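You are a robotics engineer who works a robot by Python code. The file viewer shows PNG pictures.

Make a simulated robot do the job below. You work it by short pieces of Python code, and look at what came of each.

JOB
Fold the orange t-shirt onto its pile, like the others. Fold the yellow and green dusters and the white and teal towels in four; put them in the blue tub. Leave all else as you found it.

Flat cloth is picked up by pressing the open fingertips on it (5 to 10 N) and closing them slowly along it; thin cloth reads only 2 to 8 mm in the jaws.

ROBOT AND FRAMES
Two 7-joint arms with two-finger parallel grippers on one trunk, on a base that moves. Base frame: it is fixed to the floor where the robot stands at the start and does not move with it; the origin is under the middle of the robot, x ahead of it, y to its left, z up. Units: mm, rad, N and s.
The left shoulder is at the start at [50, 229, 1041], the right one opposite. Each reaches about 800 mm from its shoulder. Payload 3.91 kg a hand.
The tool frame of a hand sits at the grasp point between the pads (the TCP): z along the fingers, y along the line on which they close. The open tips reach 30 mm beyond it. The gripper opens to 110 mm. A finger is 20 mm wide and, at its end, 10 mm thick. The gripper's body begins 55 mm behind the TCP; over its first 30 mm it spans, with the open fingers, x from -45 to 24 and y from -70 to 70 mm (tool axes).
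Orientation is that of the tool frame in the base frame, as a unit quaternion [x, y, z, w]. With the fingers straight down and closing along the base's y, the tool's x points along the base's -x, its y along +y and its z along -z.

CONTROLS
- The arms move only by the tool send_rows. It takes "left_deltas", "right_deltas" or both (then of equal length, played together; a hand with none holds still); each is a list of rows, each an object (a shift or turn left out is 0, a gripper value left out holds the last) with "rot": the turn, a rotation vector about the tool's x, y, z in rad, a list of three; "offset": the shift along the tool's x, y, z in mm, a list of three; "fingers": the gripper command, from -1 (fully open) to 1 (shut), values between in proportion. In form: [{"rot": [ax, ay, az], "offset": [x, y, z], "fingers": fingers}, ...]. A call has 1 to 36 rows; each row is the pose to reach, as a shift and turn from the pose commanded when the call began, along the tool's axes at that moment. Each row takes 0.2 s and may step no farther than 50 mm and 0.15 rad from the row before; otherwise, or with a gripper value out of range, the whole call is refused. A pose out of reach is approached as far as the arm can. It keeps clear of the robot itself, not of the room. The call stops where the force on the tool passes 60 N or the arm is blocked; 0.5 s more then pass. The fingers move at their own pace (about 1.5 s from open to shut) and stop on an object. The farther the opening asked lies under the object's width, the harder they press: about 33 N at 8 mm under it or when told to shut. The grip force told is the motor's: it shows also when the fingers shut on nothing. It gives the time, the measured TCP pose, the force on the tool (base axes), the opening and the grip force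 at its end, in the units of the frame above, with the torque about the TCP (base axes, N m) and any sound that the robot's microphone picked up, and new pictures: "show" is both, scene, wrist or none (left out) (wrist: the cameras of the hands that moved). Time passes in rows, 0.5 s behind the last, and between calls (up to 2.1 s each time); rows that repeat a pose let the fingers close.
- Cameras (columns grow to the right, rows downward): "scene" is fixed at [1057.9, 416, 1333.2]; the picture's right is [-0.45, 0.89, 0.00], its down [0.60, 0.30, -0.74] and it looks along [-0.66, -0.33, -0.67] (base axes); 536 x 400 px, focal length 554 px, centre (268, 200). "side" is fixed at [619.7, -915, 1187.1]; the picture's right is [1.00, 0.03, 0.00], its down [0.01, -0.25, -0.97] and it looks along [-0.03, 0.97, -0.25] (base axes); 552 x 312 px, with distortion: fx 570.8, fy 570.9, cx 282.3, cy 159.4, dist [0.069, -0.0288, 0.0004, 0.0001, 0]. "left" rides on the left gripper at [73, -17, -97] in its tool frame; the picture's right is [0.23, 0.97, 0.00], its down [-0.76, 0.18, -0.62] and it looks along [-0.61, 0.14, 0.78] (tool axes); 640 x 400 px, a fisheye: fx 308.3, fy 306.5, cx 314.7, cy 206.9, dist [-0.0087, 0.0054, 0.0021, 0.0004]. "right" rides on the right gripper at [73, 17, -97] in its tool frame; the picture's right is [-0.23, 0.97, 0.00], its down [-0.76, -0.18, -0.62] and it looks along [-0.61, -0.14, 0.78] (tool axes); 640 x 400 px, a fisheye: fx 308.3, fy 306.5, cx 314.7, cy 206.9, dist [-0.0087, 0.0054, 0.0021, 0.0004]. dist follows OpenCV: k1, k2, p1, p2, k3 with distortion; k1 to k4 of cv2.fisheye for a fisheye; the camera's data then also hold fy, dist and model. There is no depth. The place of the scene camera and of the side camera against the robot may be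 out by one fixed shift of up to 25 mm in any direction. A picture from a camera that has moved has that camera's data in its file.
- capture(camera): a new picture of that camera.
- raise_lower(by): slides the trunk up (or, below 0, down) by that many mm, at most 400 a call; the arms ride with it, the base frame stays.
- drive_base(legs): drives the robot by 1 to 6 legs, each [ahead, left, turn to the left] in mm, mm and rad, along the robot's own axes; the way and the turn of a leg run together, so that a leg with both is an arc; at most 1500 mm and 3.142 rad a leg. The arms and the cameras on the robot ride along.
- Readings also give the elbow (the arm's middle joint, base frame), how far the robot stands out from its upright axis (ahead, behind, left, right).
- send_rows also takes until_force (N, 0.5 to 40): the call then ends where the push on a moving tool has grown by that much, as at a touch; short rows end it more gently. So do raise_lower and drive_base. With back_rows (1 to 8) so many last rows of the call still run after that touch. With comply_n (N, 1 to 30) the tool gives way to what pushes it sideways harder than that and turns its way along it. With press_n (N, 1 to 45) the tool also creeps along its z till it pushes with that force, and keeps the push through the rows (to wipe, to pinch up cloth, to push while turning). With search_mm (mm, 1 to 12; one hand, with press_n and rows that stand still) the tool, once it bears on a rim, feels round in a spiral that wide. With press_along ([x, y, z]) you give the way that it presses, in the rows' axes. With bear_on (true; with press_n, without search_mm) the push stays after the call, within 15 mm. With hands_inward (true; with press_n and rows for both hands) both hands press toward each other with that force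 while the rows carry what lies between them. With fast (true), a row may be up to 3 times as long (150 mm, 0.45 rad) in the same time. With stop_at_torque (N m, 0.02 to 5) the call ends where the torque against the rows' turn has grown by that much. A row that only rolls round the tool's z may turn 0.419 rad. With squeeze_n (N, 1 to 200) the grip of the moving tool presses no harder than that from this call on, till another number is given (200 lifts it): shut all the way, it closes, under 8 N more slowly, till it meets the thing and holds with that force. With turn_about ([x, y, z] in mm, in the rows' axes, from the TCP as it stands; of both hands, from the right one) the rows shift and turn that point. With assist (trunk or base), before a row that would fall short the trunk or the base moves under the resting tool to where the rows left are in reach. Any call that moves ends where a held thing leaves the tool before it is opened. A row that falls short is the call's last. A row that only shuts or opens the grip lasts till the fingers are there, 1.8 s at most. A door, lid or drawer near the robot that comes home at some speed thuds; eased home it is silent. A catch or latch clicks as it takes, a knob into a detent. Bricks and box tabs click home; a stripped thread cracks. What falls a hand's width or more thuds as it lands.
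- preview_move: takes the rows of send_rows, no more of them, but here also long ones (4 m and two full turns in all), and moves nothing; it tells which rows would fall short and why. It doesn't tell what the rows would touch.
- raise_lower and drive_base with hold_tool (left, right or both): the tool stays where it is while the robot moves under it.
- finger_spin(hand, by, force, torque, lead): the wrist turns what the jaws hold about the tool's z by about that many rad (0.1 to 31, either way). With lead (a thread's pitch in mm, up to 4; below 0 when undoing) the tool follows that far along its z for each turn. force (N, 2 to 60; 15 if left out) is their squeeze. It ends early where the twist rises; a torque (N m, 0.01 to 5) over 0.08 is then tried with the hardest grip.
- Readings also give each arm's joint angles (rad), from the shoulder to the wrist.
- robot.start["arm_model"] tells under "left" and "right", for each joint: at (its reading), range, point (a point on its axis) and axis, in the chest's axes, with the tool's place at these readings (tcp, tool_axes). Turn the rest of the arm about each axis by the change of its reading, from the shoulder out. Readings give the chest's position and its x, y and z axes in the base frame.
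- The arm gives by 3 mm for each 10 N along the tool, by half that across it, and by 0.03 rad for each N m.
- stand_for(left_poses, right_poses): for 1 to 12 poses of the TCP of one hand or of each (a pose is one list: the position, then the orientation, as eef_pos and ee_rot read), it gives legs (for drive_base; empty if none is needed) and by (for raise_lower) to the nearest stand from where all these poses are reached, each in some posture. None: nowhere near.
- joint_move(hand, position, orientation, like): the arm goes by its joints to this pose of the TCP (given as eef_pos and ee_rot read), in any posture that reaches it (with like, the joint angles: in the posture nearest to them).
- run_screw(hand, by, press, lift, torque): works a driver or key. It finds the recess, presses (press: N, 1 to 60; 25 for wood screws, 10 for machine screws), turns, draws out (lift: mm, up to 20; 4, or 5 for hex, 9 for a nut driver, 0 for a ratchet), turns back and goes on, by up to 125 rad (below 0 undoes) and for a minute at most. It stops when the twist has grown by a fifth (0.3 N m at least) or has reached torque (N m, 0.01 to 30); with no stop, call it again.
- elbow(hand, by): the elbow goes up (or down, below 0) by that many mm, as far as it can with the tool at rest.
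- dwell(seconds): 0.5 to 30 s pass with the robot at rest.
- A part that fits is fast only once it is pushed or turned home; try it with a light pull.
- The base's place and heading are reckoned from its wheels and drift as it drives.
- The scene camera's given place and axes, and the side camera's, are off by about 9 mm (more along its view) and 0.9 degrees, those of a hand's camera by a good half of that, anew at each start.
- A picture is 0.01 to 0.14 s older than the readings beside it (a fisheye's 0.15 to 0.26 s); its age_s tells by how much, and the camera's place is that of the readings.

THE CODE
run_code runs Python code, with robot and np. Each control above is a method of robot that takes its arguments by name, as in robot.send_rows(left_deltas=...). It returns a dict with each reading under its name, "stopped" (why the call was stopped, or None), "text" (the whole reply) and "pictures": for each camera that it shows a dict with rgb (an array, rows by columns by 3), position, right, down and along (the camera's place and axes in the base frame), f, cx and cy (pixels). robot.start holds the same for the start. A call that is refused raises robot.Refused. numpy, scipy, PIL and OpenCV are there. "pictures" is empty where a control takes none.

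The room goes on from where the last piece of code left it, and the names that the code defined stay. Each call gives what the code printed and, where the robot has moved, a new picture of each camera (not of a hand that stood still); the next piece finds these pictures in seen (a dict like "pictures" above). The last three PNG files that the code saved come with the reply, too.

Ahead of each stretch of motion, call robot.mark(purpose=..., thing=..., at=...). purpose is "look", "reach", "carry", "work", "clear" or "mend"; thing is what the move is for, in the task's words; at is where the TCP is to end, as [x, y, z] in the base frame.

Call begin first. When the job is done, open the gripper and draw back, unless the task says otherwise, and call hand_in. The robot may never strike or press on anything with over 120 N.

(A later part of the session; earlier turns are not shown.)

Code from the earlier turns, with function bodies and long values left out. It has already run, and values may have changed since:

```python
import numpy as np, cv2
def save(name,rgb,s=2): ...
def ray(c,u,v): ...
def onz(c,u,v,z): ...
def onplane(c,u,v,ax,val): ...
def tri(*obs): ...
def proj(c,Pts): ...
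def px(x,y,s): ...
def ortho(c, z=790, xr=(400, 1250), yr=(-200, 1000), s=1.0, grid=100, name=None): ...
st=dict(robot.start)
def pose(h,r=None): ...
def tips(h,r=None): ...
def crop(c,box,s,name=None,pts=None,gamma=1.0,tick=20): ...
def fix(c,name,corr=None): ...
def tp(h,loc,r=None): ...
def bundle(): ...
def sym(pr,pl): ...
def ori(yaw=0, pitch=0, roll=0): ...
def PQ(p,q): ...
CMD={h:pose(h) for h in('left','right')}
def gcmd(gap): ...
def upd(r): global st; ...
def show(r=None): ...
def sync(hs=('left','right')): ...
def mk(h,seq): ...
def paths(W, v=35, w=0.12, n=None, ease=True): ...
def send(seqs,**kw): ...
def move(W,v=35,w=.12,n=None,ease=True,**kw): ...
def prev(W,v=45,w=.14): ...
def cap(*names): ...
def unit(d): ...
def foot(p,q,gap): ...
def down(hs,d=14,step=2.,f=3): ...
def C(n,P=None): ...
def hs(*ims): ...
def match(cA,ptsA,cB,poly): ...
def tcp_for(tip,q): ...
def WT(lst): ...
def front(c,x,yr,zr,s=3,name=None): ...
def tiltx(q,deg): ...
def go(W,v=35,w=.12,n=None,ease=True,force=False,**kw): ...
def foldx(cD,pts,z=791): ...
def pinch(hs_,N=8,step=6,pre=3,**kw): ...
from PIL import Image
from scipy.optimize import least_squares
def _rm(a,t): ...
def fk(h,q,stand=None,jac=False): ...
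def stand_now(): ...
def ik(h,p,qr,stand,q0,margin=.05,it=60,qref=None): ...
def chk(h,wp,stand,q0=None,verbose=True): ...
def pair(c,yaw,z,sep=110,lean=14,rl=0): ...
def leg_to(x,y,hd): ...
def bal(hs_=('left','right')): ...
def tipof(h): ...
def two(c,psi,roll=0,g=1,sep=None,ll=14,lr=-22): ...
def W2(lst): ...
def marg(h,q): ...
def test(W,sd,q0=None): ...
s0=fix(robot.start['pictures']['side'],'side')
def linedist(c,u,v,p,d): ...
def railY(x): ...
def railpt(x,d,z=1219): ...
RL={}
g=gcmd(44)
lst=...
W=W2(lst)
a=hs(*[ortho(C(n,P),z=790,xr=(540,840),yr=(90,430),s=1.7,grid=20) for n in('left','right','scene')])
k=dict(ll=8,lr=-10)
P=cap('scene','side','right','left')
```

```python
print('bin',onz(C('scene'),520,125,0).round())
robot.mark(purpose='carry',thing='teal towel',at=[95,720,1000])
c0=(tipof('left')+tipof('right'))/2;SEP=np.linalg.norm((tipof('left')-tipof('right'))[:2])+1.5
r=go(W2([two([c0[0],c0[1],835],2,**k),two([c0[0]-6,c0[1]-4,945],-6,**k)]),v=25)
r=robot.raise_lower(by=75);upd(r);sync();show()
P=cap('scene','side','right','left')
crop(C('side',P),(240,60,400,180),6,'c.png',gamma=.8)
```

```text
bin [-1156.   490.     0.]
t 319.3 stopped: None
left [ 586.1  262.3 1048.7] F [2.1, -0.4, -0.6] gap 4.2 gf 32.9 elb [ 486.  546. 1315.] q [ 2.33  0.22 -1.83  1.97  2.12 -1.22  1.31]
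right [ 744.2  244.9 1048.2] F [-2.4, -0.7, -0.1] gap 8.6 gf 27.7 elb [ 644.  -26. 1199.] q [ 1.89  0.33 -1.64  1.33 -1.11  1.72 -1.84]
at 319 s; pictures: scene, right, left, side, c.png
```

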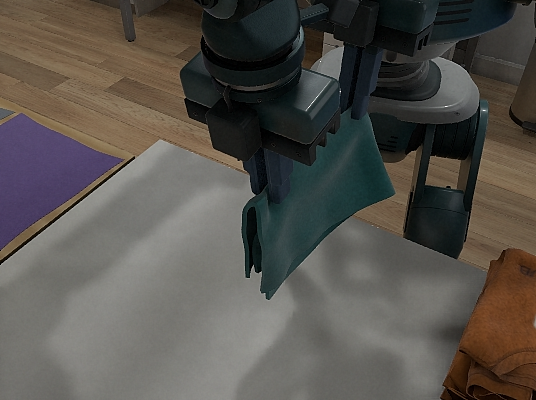

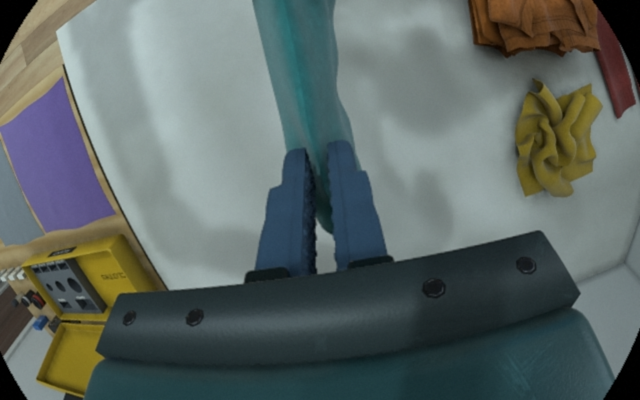

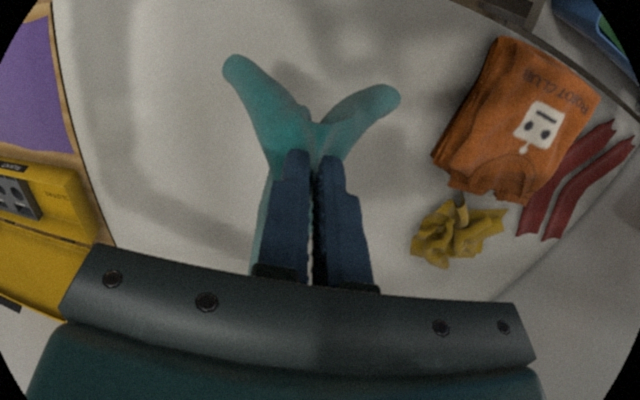

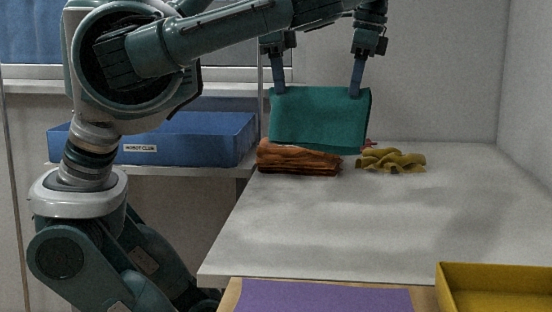

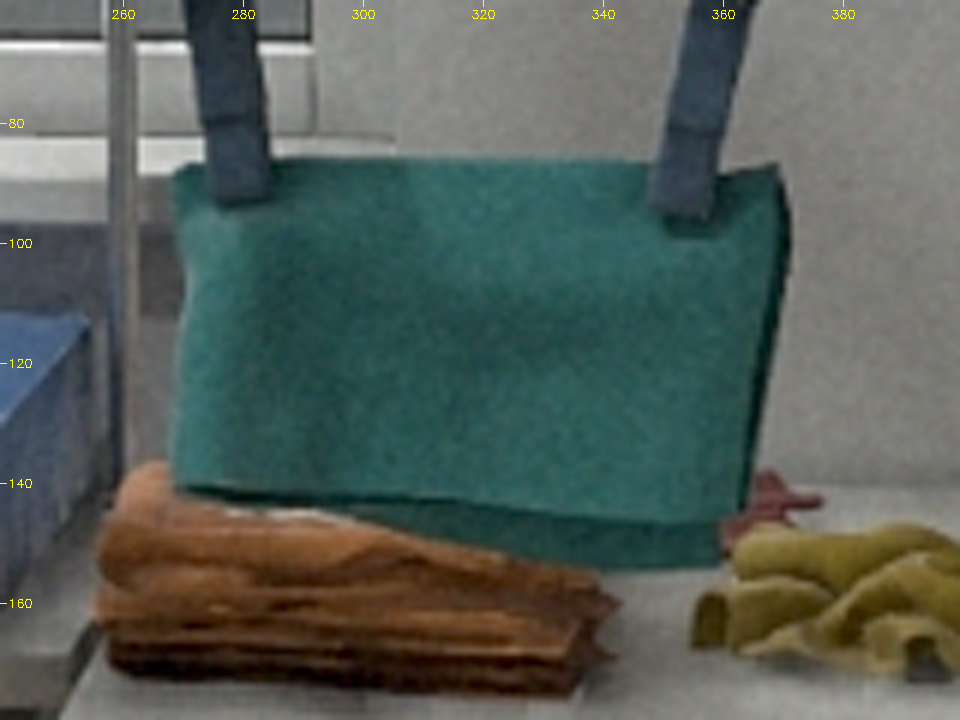

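```python
r=robot.drive_base(legs=[leg_to(150,240,83)]);upd(r);sync();show();print(stand_now(),tipof('left'),tipof('right'))
P=cap('scene','side','right','left')
a=hs(ortho(C('left',P),z=871,xr=(-100,550),yr=(450,950),s=1.2,grid=50),ortho(C('right',P),z=871,xr=(-100,550),yr=(450,950),s=1.2,grid=50));Image.fromarray(a).save('a.png')
```

```text
t 324.9 stopped: None
left [ 204.3  560.9 1049.1] F [0.9, 1.7, -0.7] gap 3.8 gf 33.2 elb [ -96.  545. 1315.] q [ 2.33  0.22 -1.83  1.97  2.12 -1.22  1.31]
right [ 265.6  707.8 1049.3] F [-0.1, -2.5, 0.2] gap 8.0 gf 26.1 elb [ 497.  536. 1200.] q [ 1.89  0.33 -1.64  1.33 -1.11  1.72 -1.84]
(149.2, 239.0, np.float64(83.37317672493015), 1107.2) [ 205.99825624  564.70395255 1019.39064338] [ 263.62971188  702.89517134 1019.76932746]
at 325 s; pictures: scene, right, left, side, a.png
```

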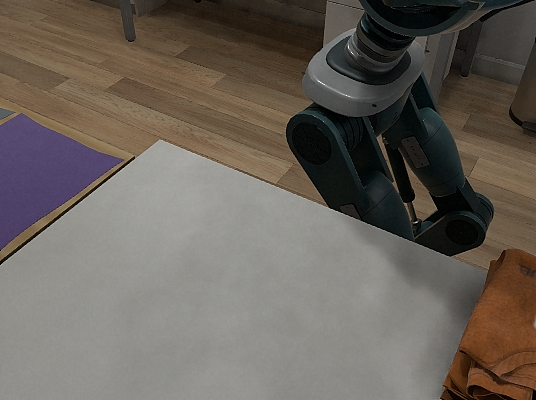

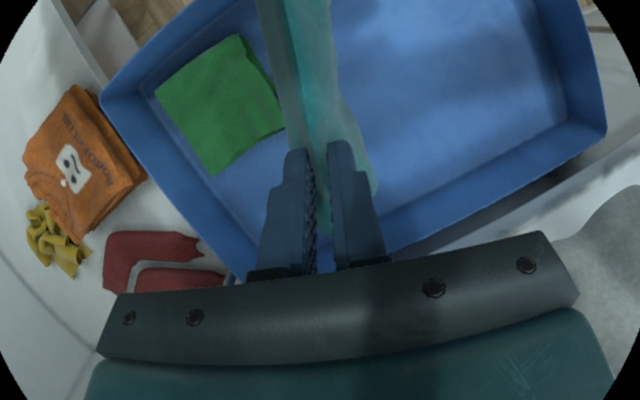

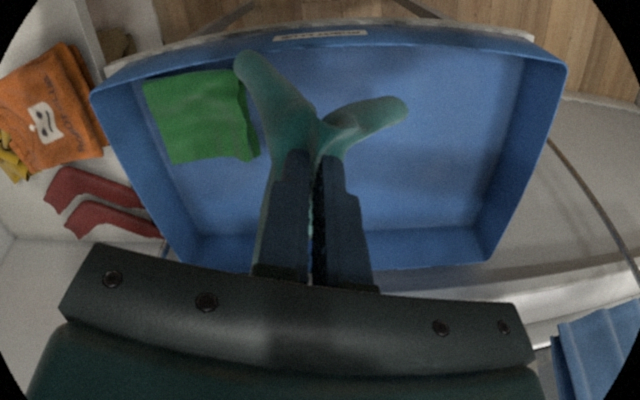

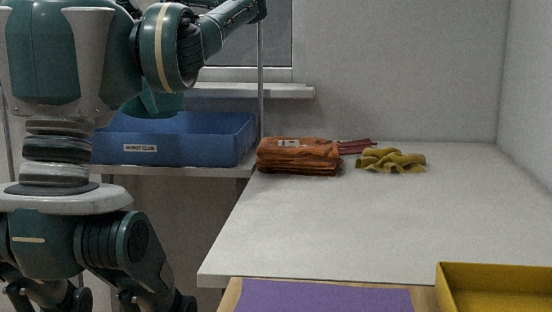

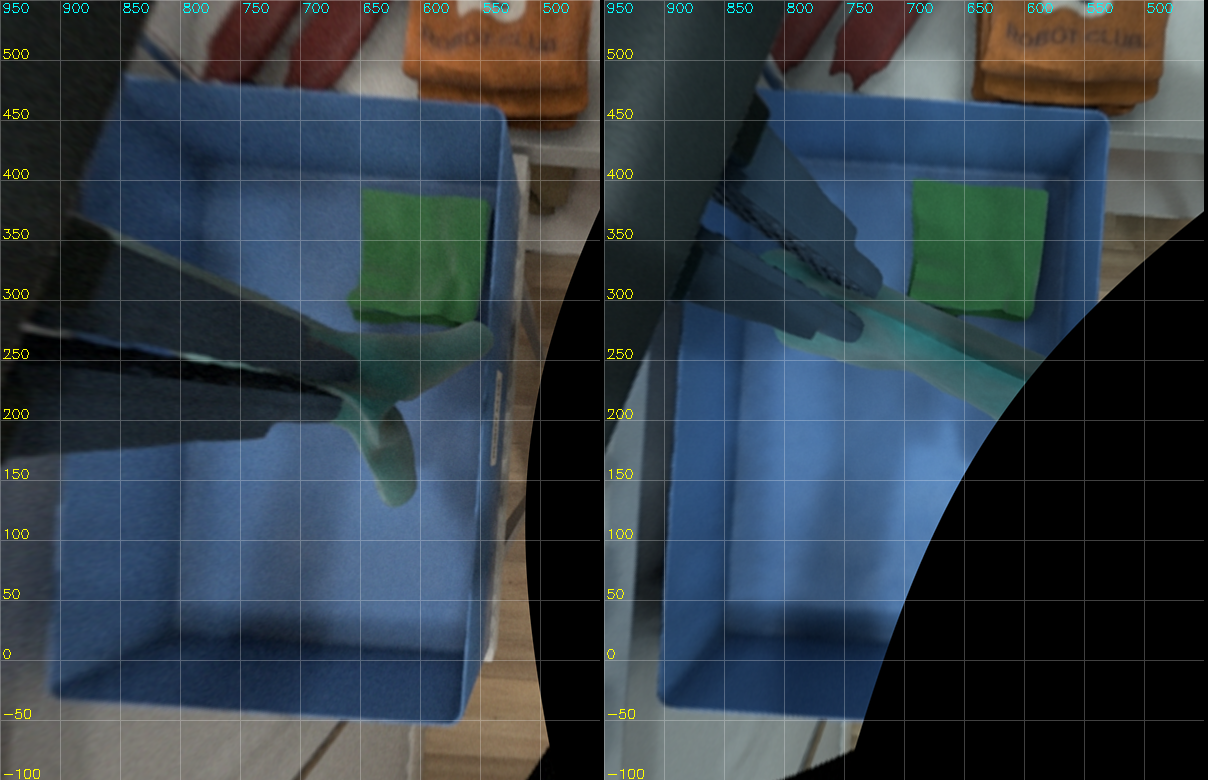

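```python
lst=[two([200,700,1010],32,18,**k),two([166,778,965],0,38,**k),two([163,778,915],-3.7,42,**k),two([161,745,885],-3.7,40,**k),two([158,700,858],-3.7,30,**k),two([155,655,835],-3.7,16,**k),two([153,620,820],-3.7,5,**k)]
W=W2(lst);print(test(W,stand_now(),{h:st[h+'_joint angles'] for h in W}))
r=go(W,v=24,w=.11)
if r:
    show();P=cap('scene','side','right','left')
```

```text
[('l', 0, np.float64(0.3)), ('r', 0, np.float64(0.45))]
t 332.3 stopped: None
left [ 75.4 623.  849.7] F [3.0, 0.1, -0.1] gap 3.8 gf 33.2 elb [-220.  581. 1172.] q [ 1.87  0.66 -2.17  2.16  1.46 -0.95 -0.06]
right [231.6 613.3 851.9] F [-1.9, 0.1, 0.3] gap 6.7 gf 21.6 elb [ 544.  527. 1127.] q [ 1.66  0.49 -1.9   2.02 -1.7   1.09 -0.07]
at 332 s; pictures: scene, right, left, side
```

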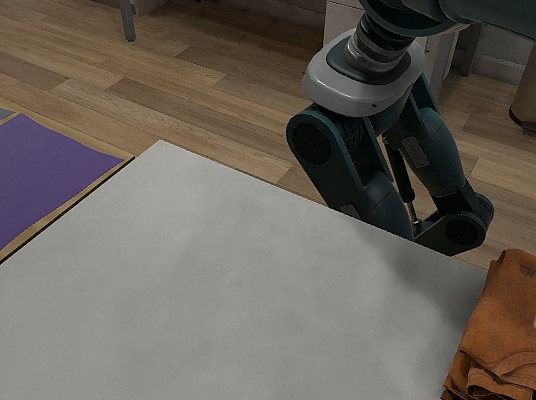

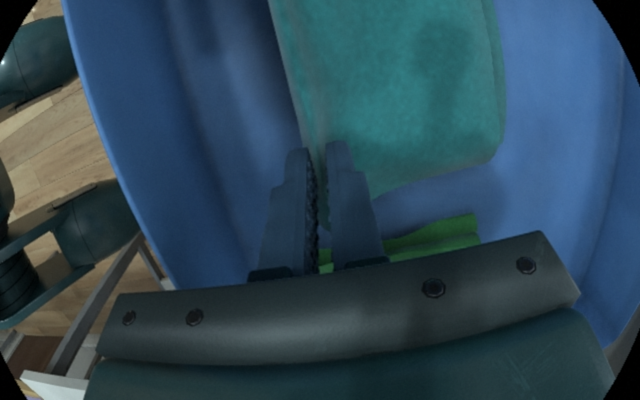

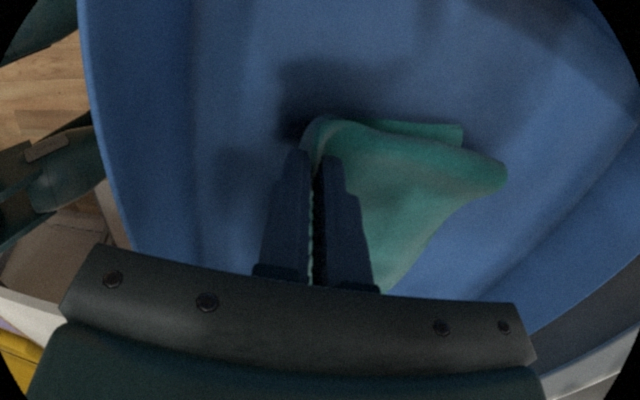

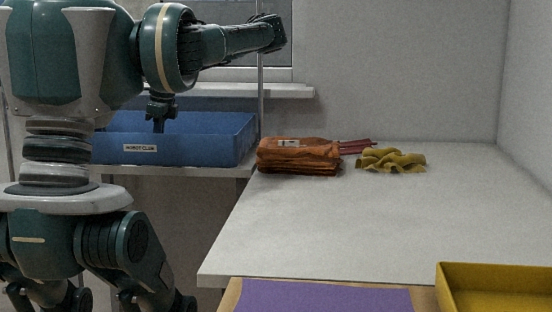

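```python
r=go(W2([two([152,603,812],-3.7,3,**k)]),v=9)
robot.mark(purpose='clear',thing='teal towel',at=[75,610,960])
lst=[two([152,598,813],-3.7,3,g=gcmd(20),**k),two([152,594,817],-3.7,2,g=gcmd(34),**k)]
r=go(W2(lst),v=5)
lst=[two([152,596,855],-3.7,2,g=gcmd(38),**k),two([140,620,945],-4,6,g=gcmd(44),ll=4,lr=-5,sep=170)]
r=go(W2(lst),v=28);show()
P=cap('scene','side','right','left')
a=hs(ortho(C('left',P),z=800,xr=(0,470),yr=(520,800),s=2,grid=20),ortho(C('right',P),z=800,xr=(0,470),yr=(520,800),s=2,grid=20));Image.fromarray(a).save('a.png')
```

```text
t 336.5 stopped: None
left [ 53.6 623.2 974.7] F [0.3, 0.1, -0.4] gap 43.2 gf 0.0 elb [-247.  541. 1232.] q [ 2.15  0.76 -2.02  2.19  1.81 -1.23 -0.2 ]
right [227.6 611.2 977.1] F [1.0, -0.6, 0.2] gap 44.5 gf 0.1 elb [ 533.  519. 1200.] q [ 1.91  0.46 -1.73  2.01 -1.39  1.34 -0.1 ]
at 337 s; pictures: scene, right, left, side, a.png
```

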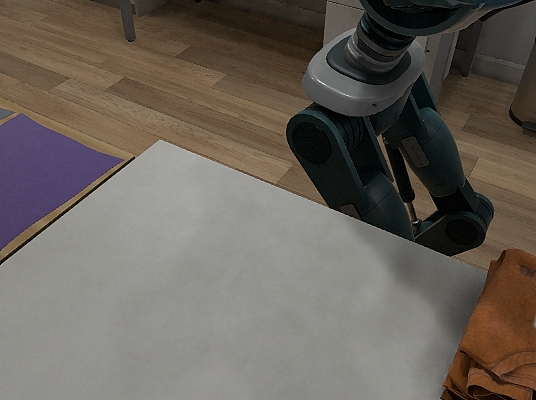

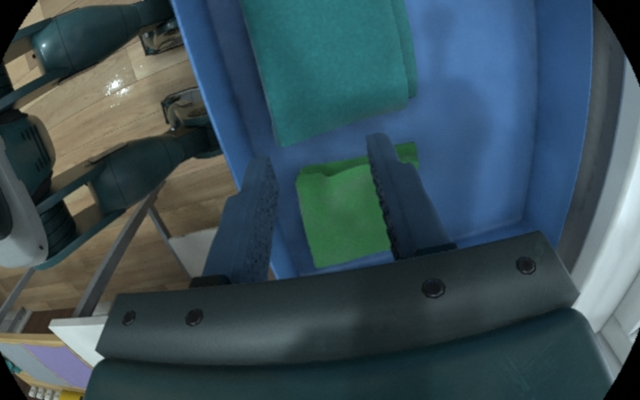

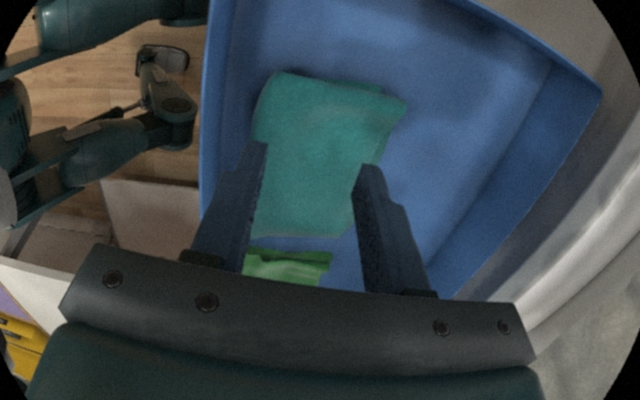

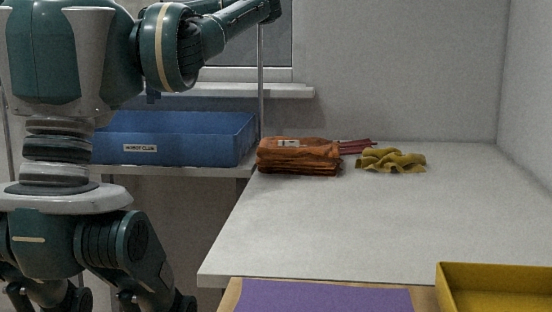

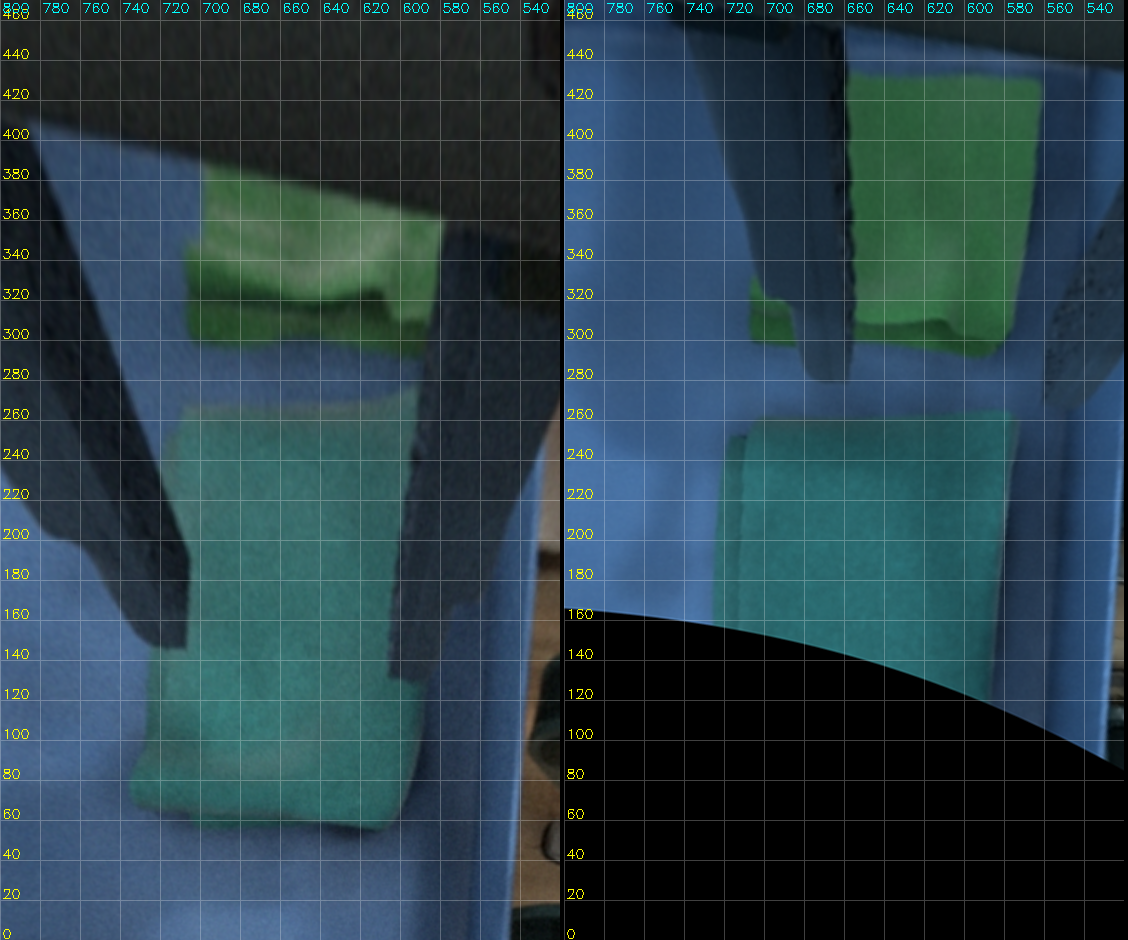

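```python
robot.mark(purpose='reach',thing='white towel',at=[15,825,1232])
r=robot.raise_lower(by=120);upd(r);sync()
g=gcmd(44)
def railY(x): return 831.5-.072*(x-271)
W={'left':WT([((30,665,1170),ori(-4,2,26),g),((8,738,1262),ori(-4,0,48),g)]),
   'right':WT([((205,655,1170),ori(-4,-2,26),g),((184,725,1262),ori(-4,0,48),g)])}
print(test(W,stand_now(),{h:st[h+'_joint angles'] for h in W}))
r=go(W,v=38,w=.13)
P=cap('right','left');PL1=C('left',P);PR1=C('right',P)
qh=ori(-4.1,0,70);zt=qh.apply([0,0,1])
W={h:WT([(np.array([x,railY(x),1224])-45*zt,qh,g)]) for h,x in(('left',15),('right',192))}
r=go(W,v=22,w=.11);show()
P=cap('right','left','side');L_=C('left',P);R_=C('right',P)
rp=[(x,railY(x),1224) for x in range(-100,300,10)]
Image.fromarray(hs(crop(PL1,(150,0,470,300),2.5,pts=rp),crop(PR1,(150,0,470,300),2.5,pts=rp))).save('a.png')
a=crop(L_,(200,0,460,260),3,pts=rp);b=crop(R_,(200,0,460,260),3,pts=rp);Image.fromarray(hs(a,b)).save('b.png')
```

```text
[('l', 0, np.float64(0.28)), ('r', 0, np.float64(0.55))]
t 342.0 stopped: None
left [  10.7  779.4 1250.3] F [1.1, 0.3, -0.9] gap 43.2 gf 0.2 elb [-282.  503. 1358.] q [ 2.3   0.9  -2.06  2.22  0.72 -1.19  0.05]
right [ 187.7  766.9 1251. ] F [1.1, 0.1, 1.1] gap 44.5 gf 0.1 elb [ 452.  511. 1401.] q [ 2.19  0.19 -1.9   1.86 -2.29  1.34  0.26]
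at 342 s; pictures: scene, right, left, side, a.png, b.png
```

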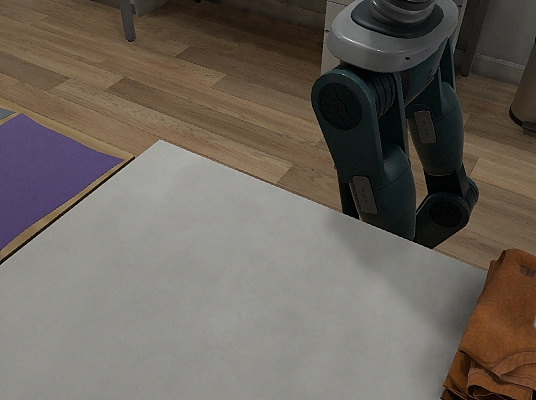

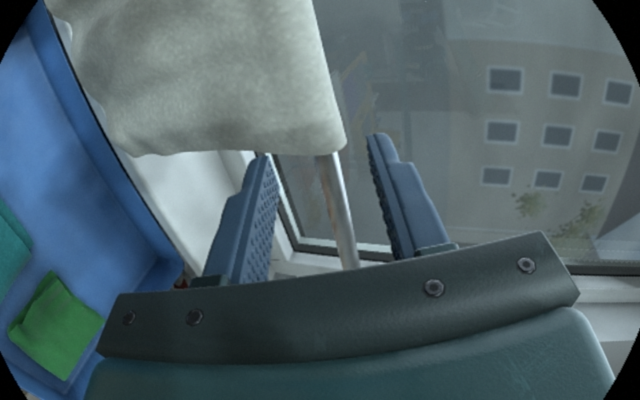

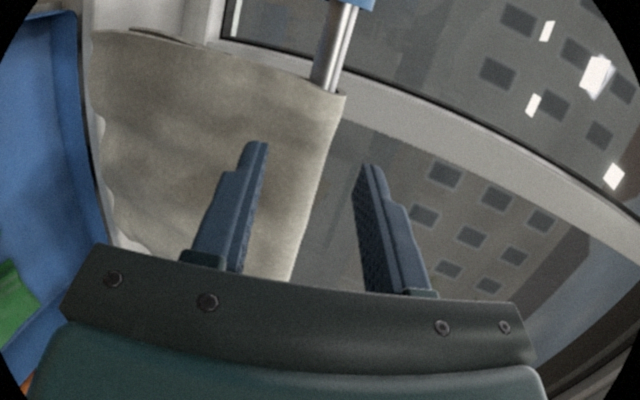

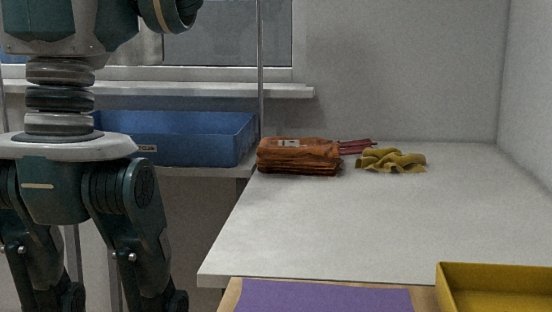

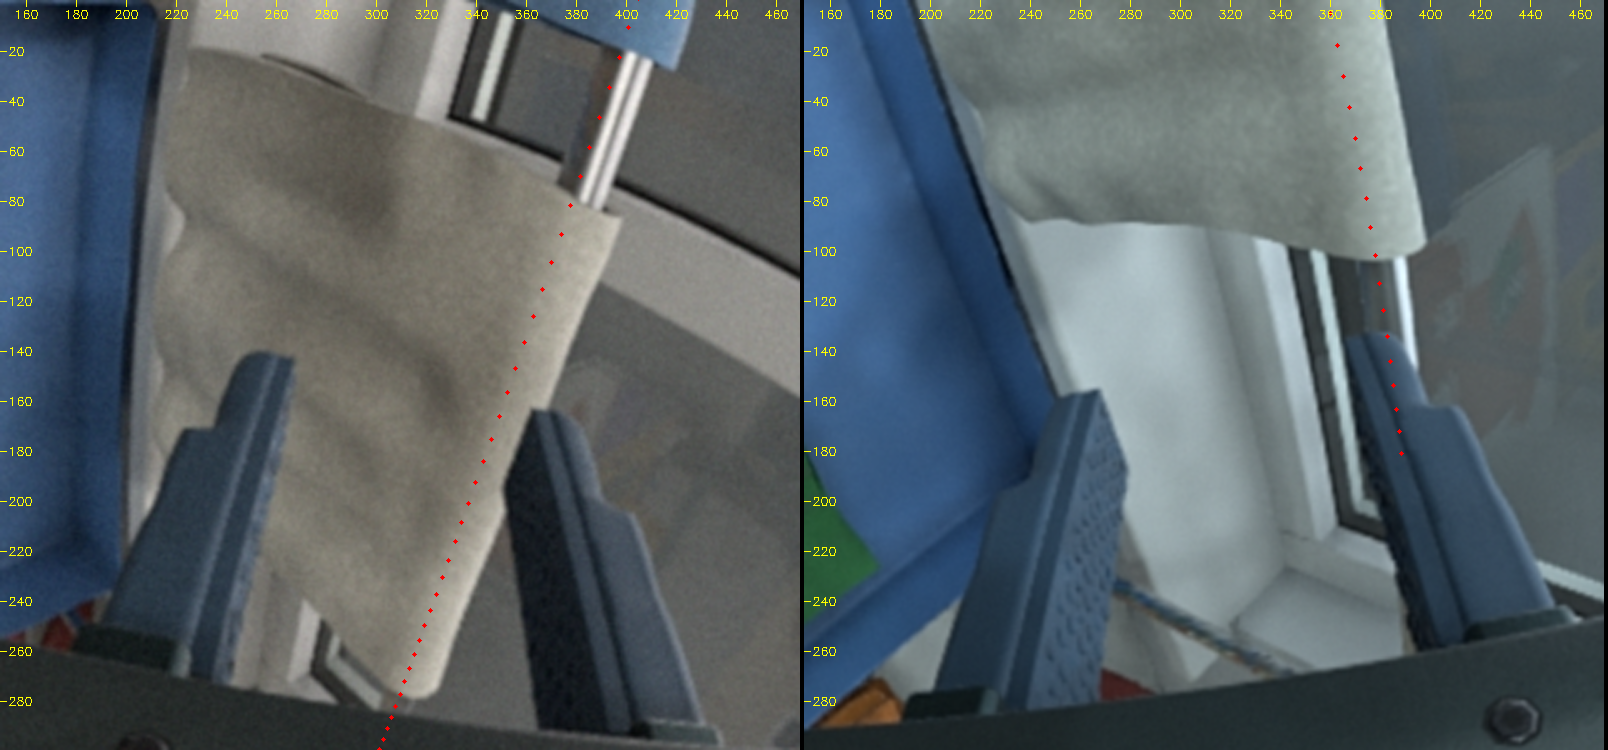

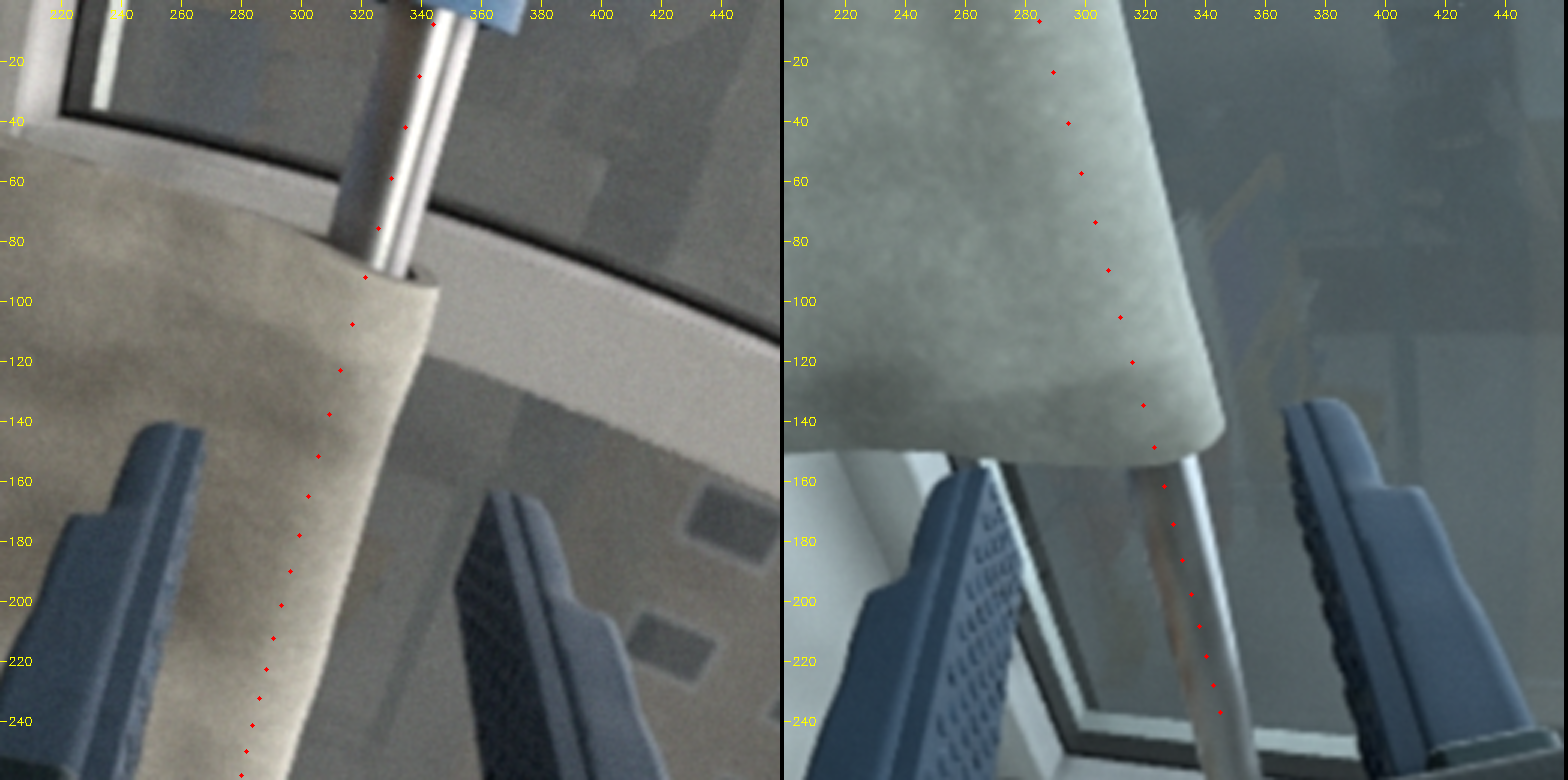

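```python
d=np.array([1,-.072,0]);d/=np.linalg.norm(d)
for h,x0,obs in (('left',15,[(PL1,398,26),(PL1,383,72),(L_,340,20),(L_,325,75)]),('right',192,[(PR1,381.5,110),(R_,327,162),(R_,338,210)])):
    f=least_squares(lambda x:[linedist(c,u,v,np.array([x0,x[0],x[1]]),d) for c,u,v in obs],[840,1224]);print(h,f.x.round(1),f.fun.round(1),railY(x0))
    RL[h]=np.array([x0,*f.x])
print('L end',tri((PL1,398,86),(L_,346,96)),'R end',tri((PR1,398,98),(R_,346,142)))
print('L bottom front',tri((PL1,225,18),(L_,92,32)),'L bottom back',tri((PL1,254,21),(L_,128,29)),'R bottom',tri((PR1,238,88),(R_,132,157)))
Image.fromarray(hs(crop(L_,(70,0,230,100),5),crop(C('side',P),(110,10,190,80),7)[:490]) if False else crop(L_,(70,0,230,100),6)).save('a.png')
crop(C('side',P),(110,10,190,80),9,'b.png',tick=10)
```

```text
left [ 858.1 1221.5] [-0.  0.  0. -0.] 849.932
right [ 847.2 1219.3] [ 0.   0.3 -0.3] 837.188
L end (array([ -10.3,  860.8, 1237. ]), [1.0, 1.0]) R end (array([ 209.9,  844.3, 1237.6]), [1.0, 1.0])
L bottom front (array([ -31.4,  811.2, 1070.6]), [0.2, 0.2]) L bottom back (array([ -32.2,  824. , 1098. ]), [1.5, 1.5]) R bottom (array([ 192.2,  817.2, 1053.4]), [0.9, 0.9])
at 342 s; pictures: a.png, b.png
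```

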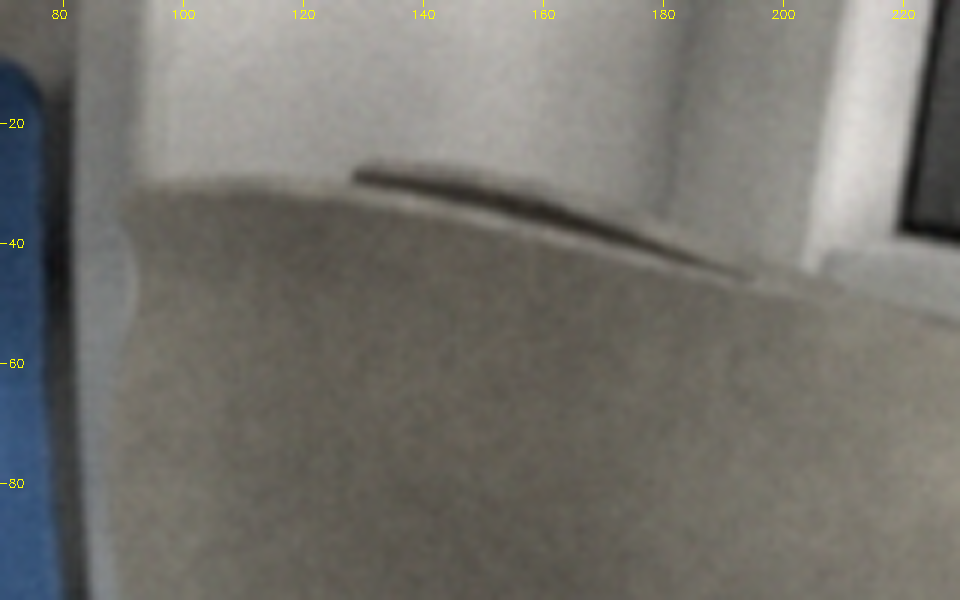

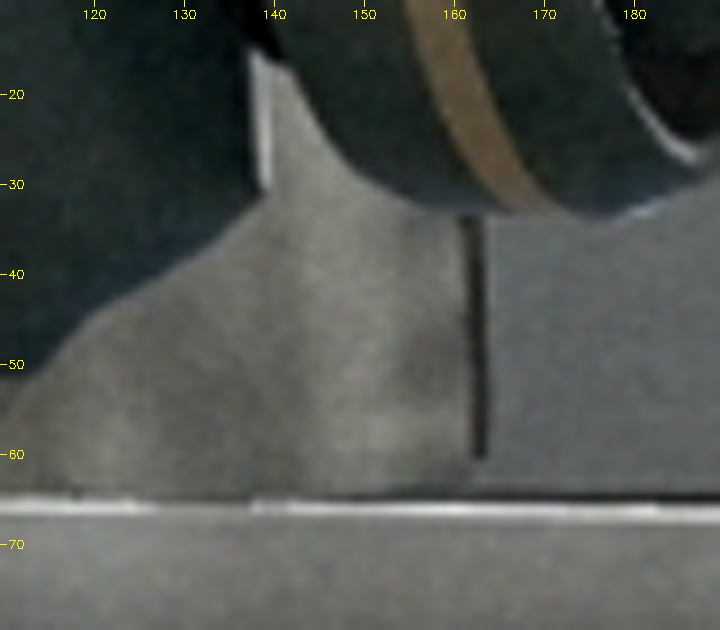

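```python
D_=C('side',P)
print('R front',onplane(D_,161,64.3,1,832).round(),'R back',onplane(D_,163,60.6,1,857).round())
for yf,yb in((845,862),(852,868),(858,872)):
    print(onplane(L_,92,32,1,yf).round(),onplane(L_,128,29,1,yb).round(),onplane(PL1,225,18,1,yf).round(),onplane(PL1,254,21,1,yb).round())
crop(s0,(70,30,130,80),10,'b.png',tick=10)
```

```text
R front [ 214.  832. 1023.] R back [ 215.  857. 1032.]
[ -21.  845. 1016.] [ -21.  862. 1047.] [ -23.  845. 1019.] [ -24.  862. 1052.]
[ -19.  852. 1004.] [ -20.  868. 1039.] [ -21.  852. 1009.] [ -22.  868. 1045.]
[-17. 858. 995.] [ -18.  872. 1034.] [-20. 858. 999.] [ -21.  872. 1040.]
at 342 s; pictures: b.png
```

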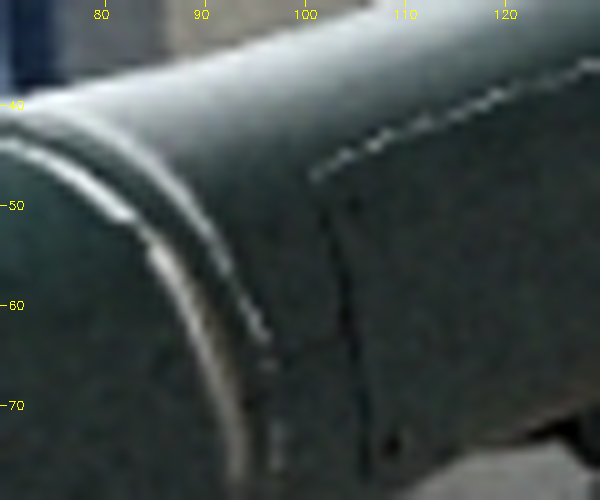

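```python
qh=ori(-4.1,0,38);zt=qh.apply([0,0,1])
RL['left']=np.array([11,858.3,1221.8]);RL['right']=np.array([189,846.5,1220.5])
g=gcmd(42)
W={h:WT([(RL[h]-38*ori(-4.1,0,50).apply([0,0,1]),ori(-4.1,0,46),g),(RL[h]-20*zt,qh,g)]) for h in RL}
r=go(W,v=14,w=.1)
W={h:WT([(RL[h]+8*zt,qh,g)]) for h in RL}
r=go(W,v=9,until_force=6);show()
P=cap('right','left');L_=C('left',P);R_=C('right',P)
a=crop(L_,(200,0,460,260),3);b=crop(R_,(200,0,460,260),3);Image.fromarray(hs(a,b)).save('a.png')
if not r['stopped']:
    robot.mark(purpose='work',thing='white towel',at=list(CMD['left'][0]))
    r=send({h:[(CMD[h][0],CMD[h][1],1.)]*2 for h in RL},squeeze_n=8,comply_n=3);show()
    P=cap('right','left');L_=C('left',P);R_=C('right',P)
    a=crop(L_,(200,0,460,260),3);b=crop(R_,(200,0,460,260),3);Image.fromarray(hs(a,b)).save('b.png')
```

```text
t 346.9 stopped: None
left [  10.1  844.6 1240. ] F [0.2, 0.2, -0.3] gap 43.2 gf 0.0 elb [-230.  536. 1379.] q [ 2.25  0.69 -2.01  1.62  1.54 -1.16 -0.6 ]
right [ 188.3  832.5 1240. ] F [1.0, -0.2, 0.2] gap 41.6 gf 0.1 elb [ 422.  537. 1368.] q [ 2.05  0.08 -1.75  1.23 -1.68  1.3  -0.43]
!! short left [-0.5 -4.2 -3. ]
!! short right [-0.6 -4.7 -3.8]
t 349.1 stopped: None
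left [   9.6  840.4 1237. ] F [-0.6, -4.6, -0.7] gap 22.4 gf 5.3 elb [-232.  535. 1378.] q [ 2.25  0.69 -2.01  1.64  1.54 -1.17 -0.58]
right [ 187.7  827.8 1236.2] F [0.9, -3.2, 0.3] gap 21.8 gf 5.7 elb [ 424.  537. 1367.] q [ 2.05  0.09 -1.75  1.25 -1.67  1.3  -0.42]
at 349 s; pictures: scene, right, left, side, a.png, b.png
```

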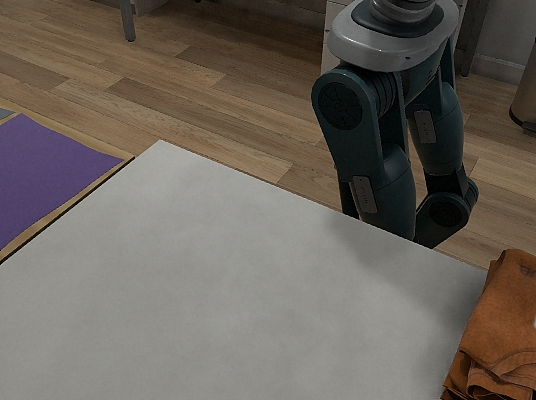

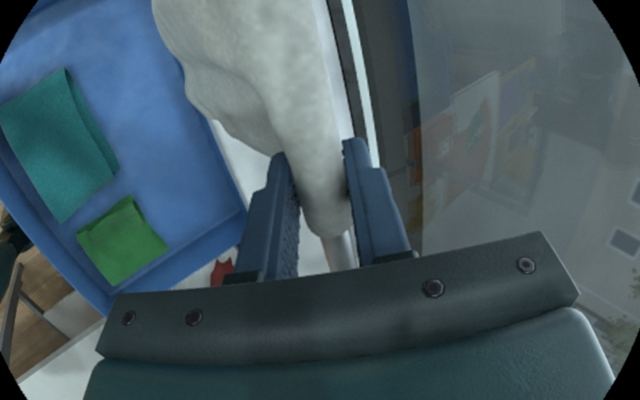

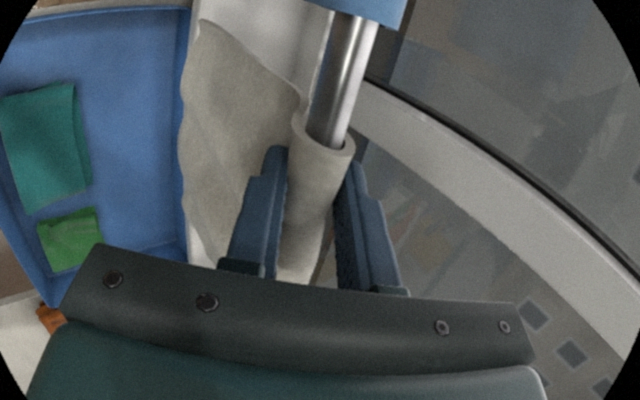

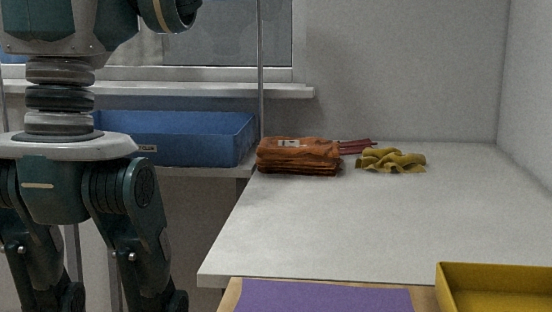

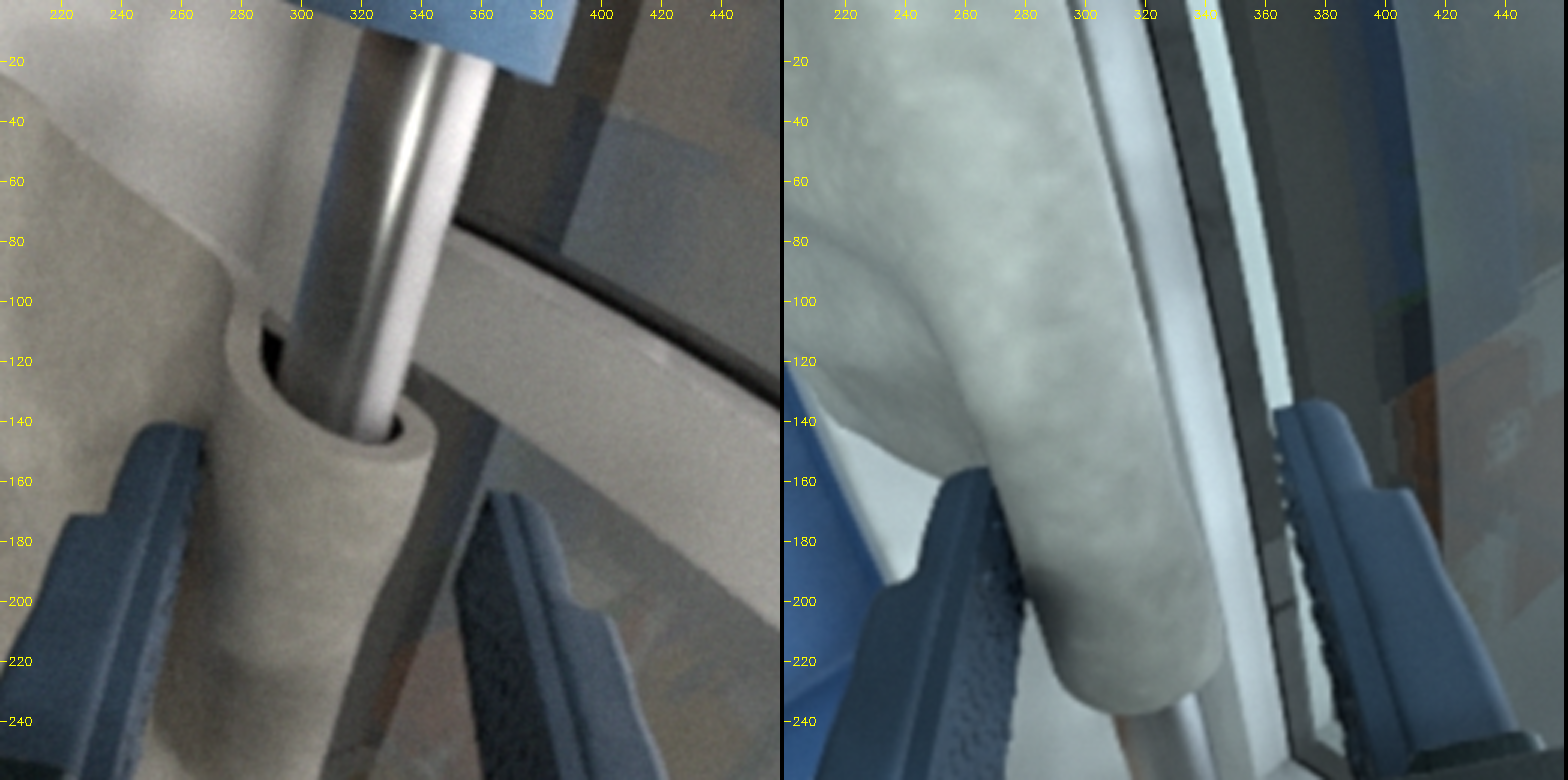

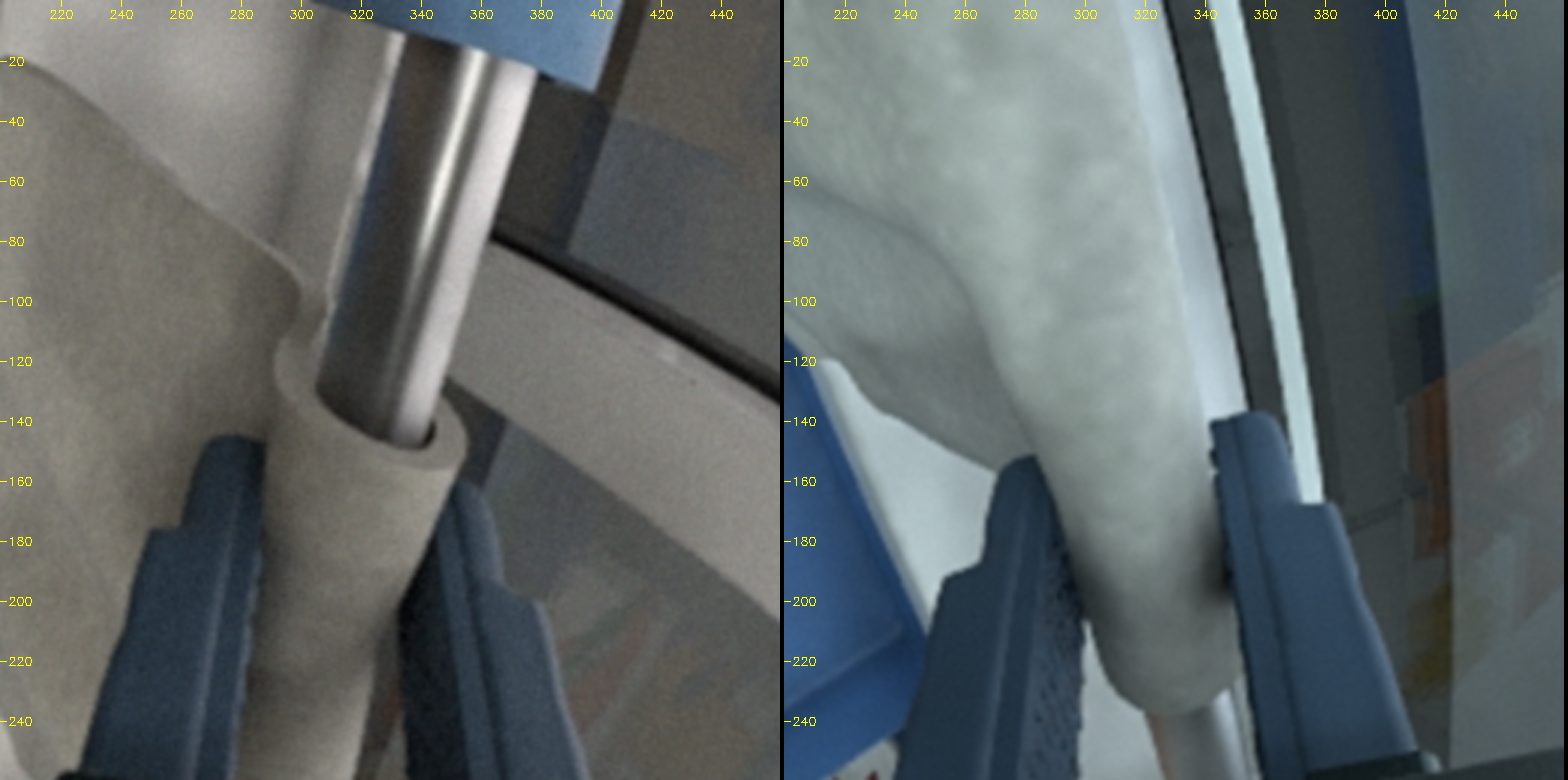

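```python
seqs={h:[(CMD[h][0]-zt*d,CMD[h][1],1.) for d in (2.5,5,7.5,10,12,14,15.5,17,18.5,20,22,24)] for h in RL}
r=send(seqs,squeeze_n=9);show()
seqs={h:[(CMD[h][0]-zt*d,CMD[h][1],1.) for d in (2,5,9)] for h in RL}
r=send(seqs,squeeze_n=200);show()
P=cap('right','left');L_=C('left',P);R_=C('right',P)
a=crop(L_,(200,0,460,260),3);b=crop(R_,(200,0,460,260),3);Image.fromarray(hs(a,b)).save('b.png')
```

```text
t 352.0 stopped: None
left [   8.3  826.5 1258.2] F [0.3, 0.3, -0.7] gap 11.8 gf 8.2 elb [-237.  527. 1385.] q [ 2.29  0.71 -1.99  1.67  1.56 -1.21 -0.59]
right [ 187.   813.2 1259.3] F [0.6, -1.3, 2.5] gap 7.0 gf 9.4 elb [ 428.  530. 1380.] q [ 2.09  0.11 -1.73  1.28 -1.65  1.34 -0.41]
t 353.0 stopped: None
left [   8.2  821.3 1264.9] F [0.6, 0.6, -1.0] gap 7.0 gf 30.7 elb [-239.  524. 1387.] q [ 2.31  0.72 -1.98  1.68  1.57 -1.23 -0.59]
right [ 187.5  809.6 1264.4] F [0.8, -0.3, 0.3] gap 6.7 gf 7.5 elb [ 429.  528. 1383.] q [ 2.1   0.11 -1.72  1.3  -1.64  1.35 -0.41]
at 353 s; pictures: scene, right, left, side, b.png
```

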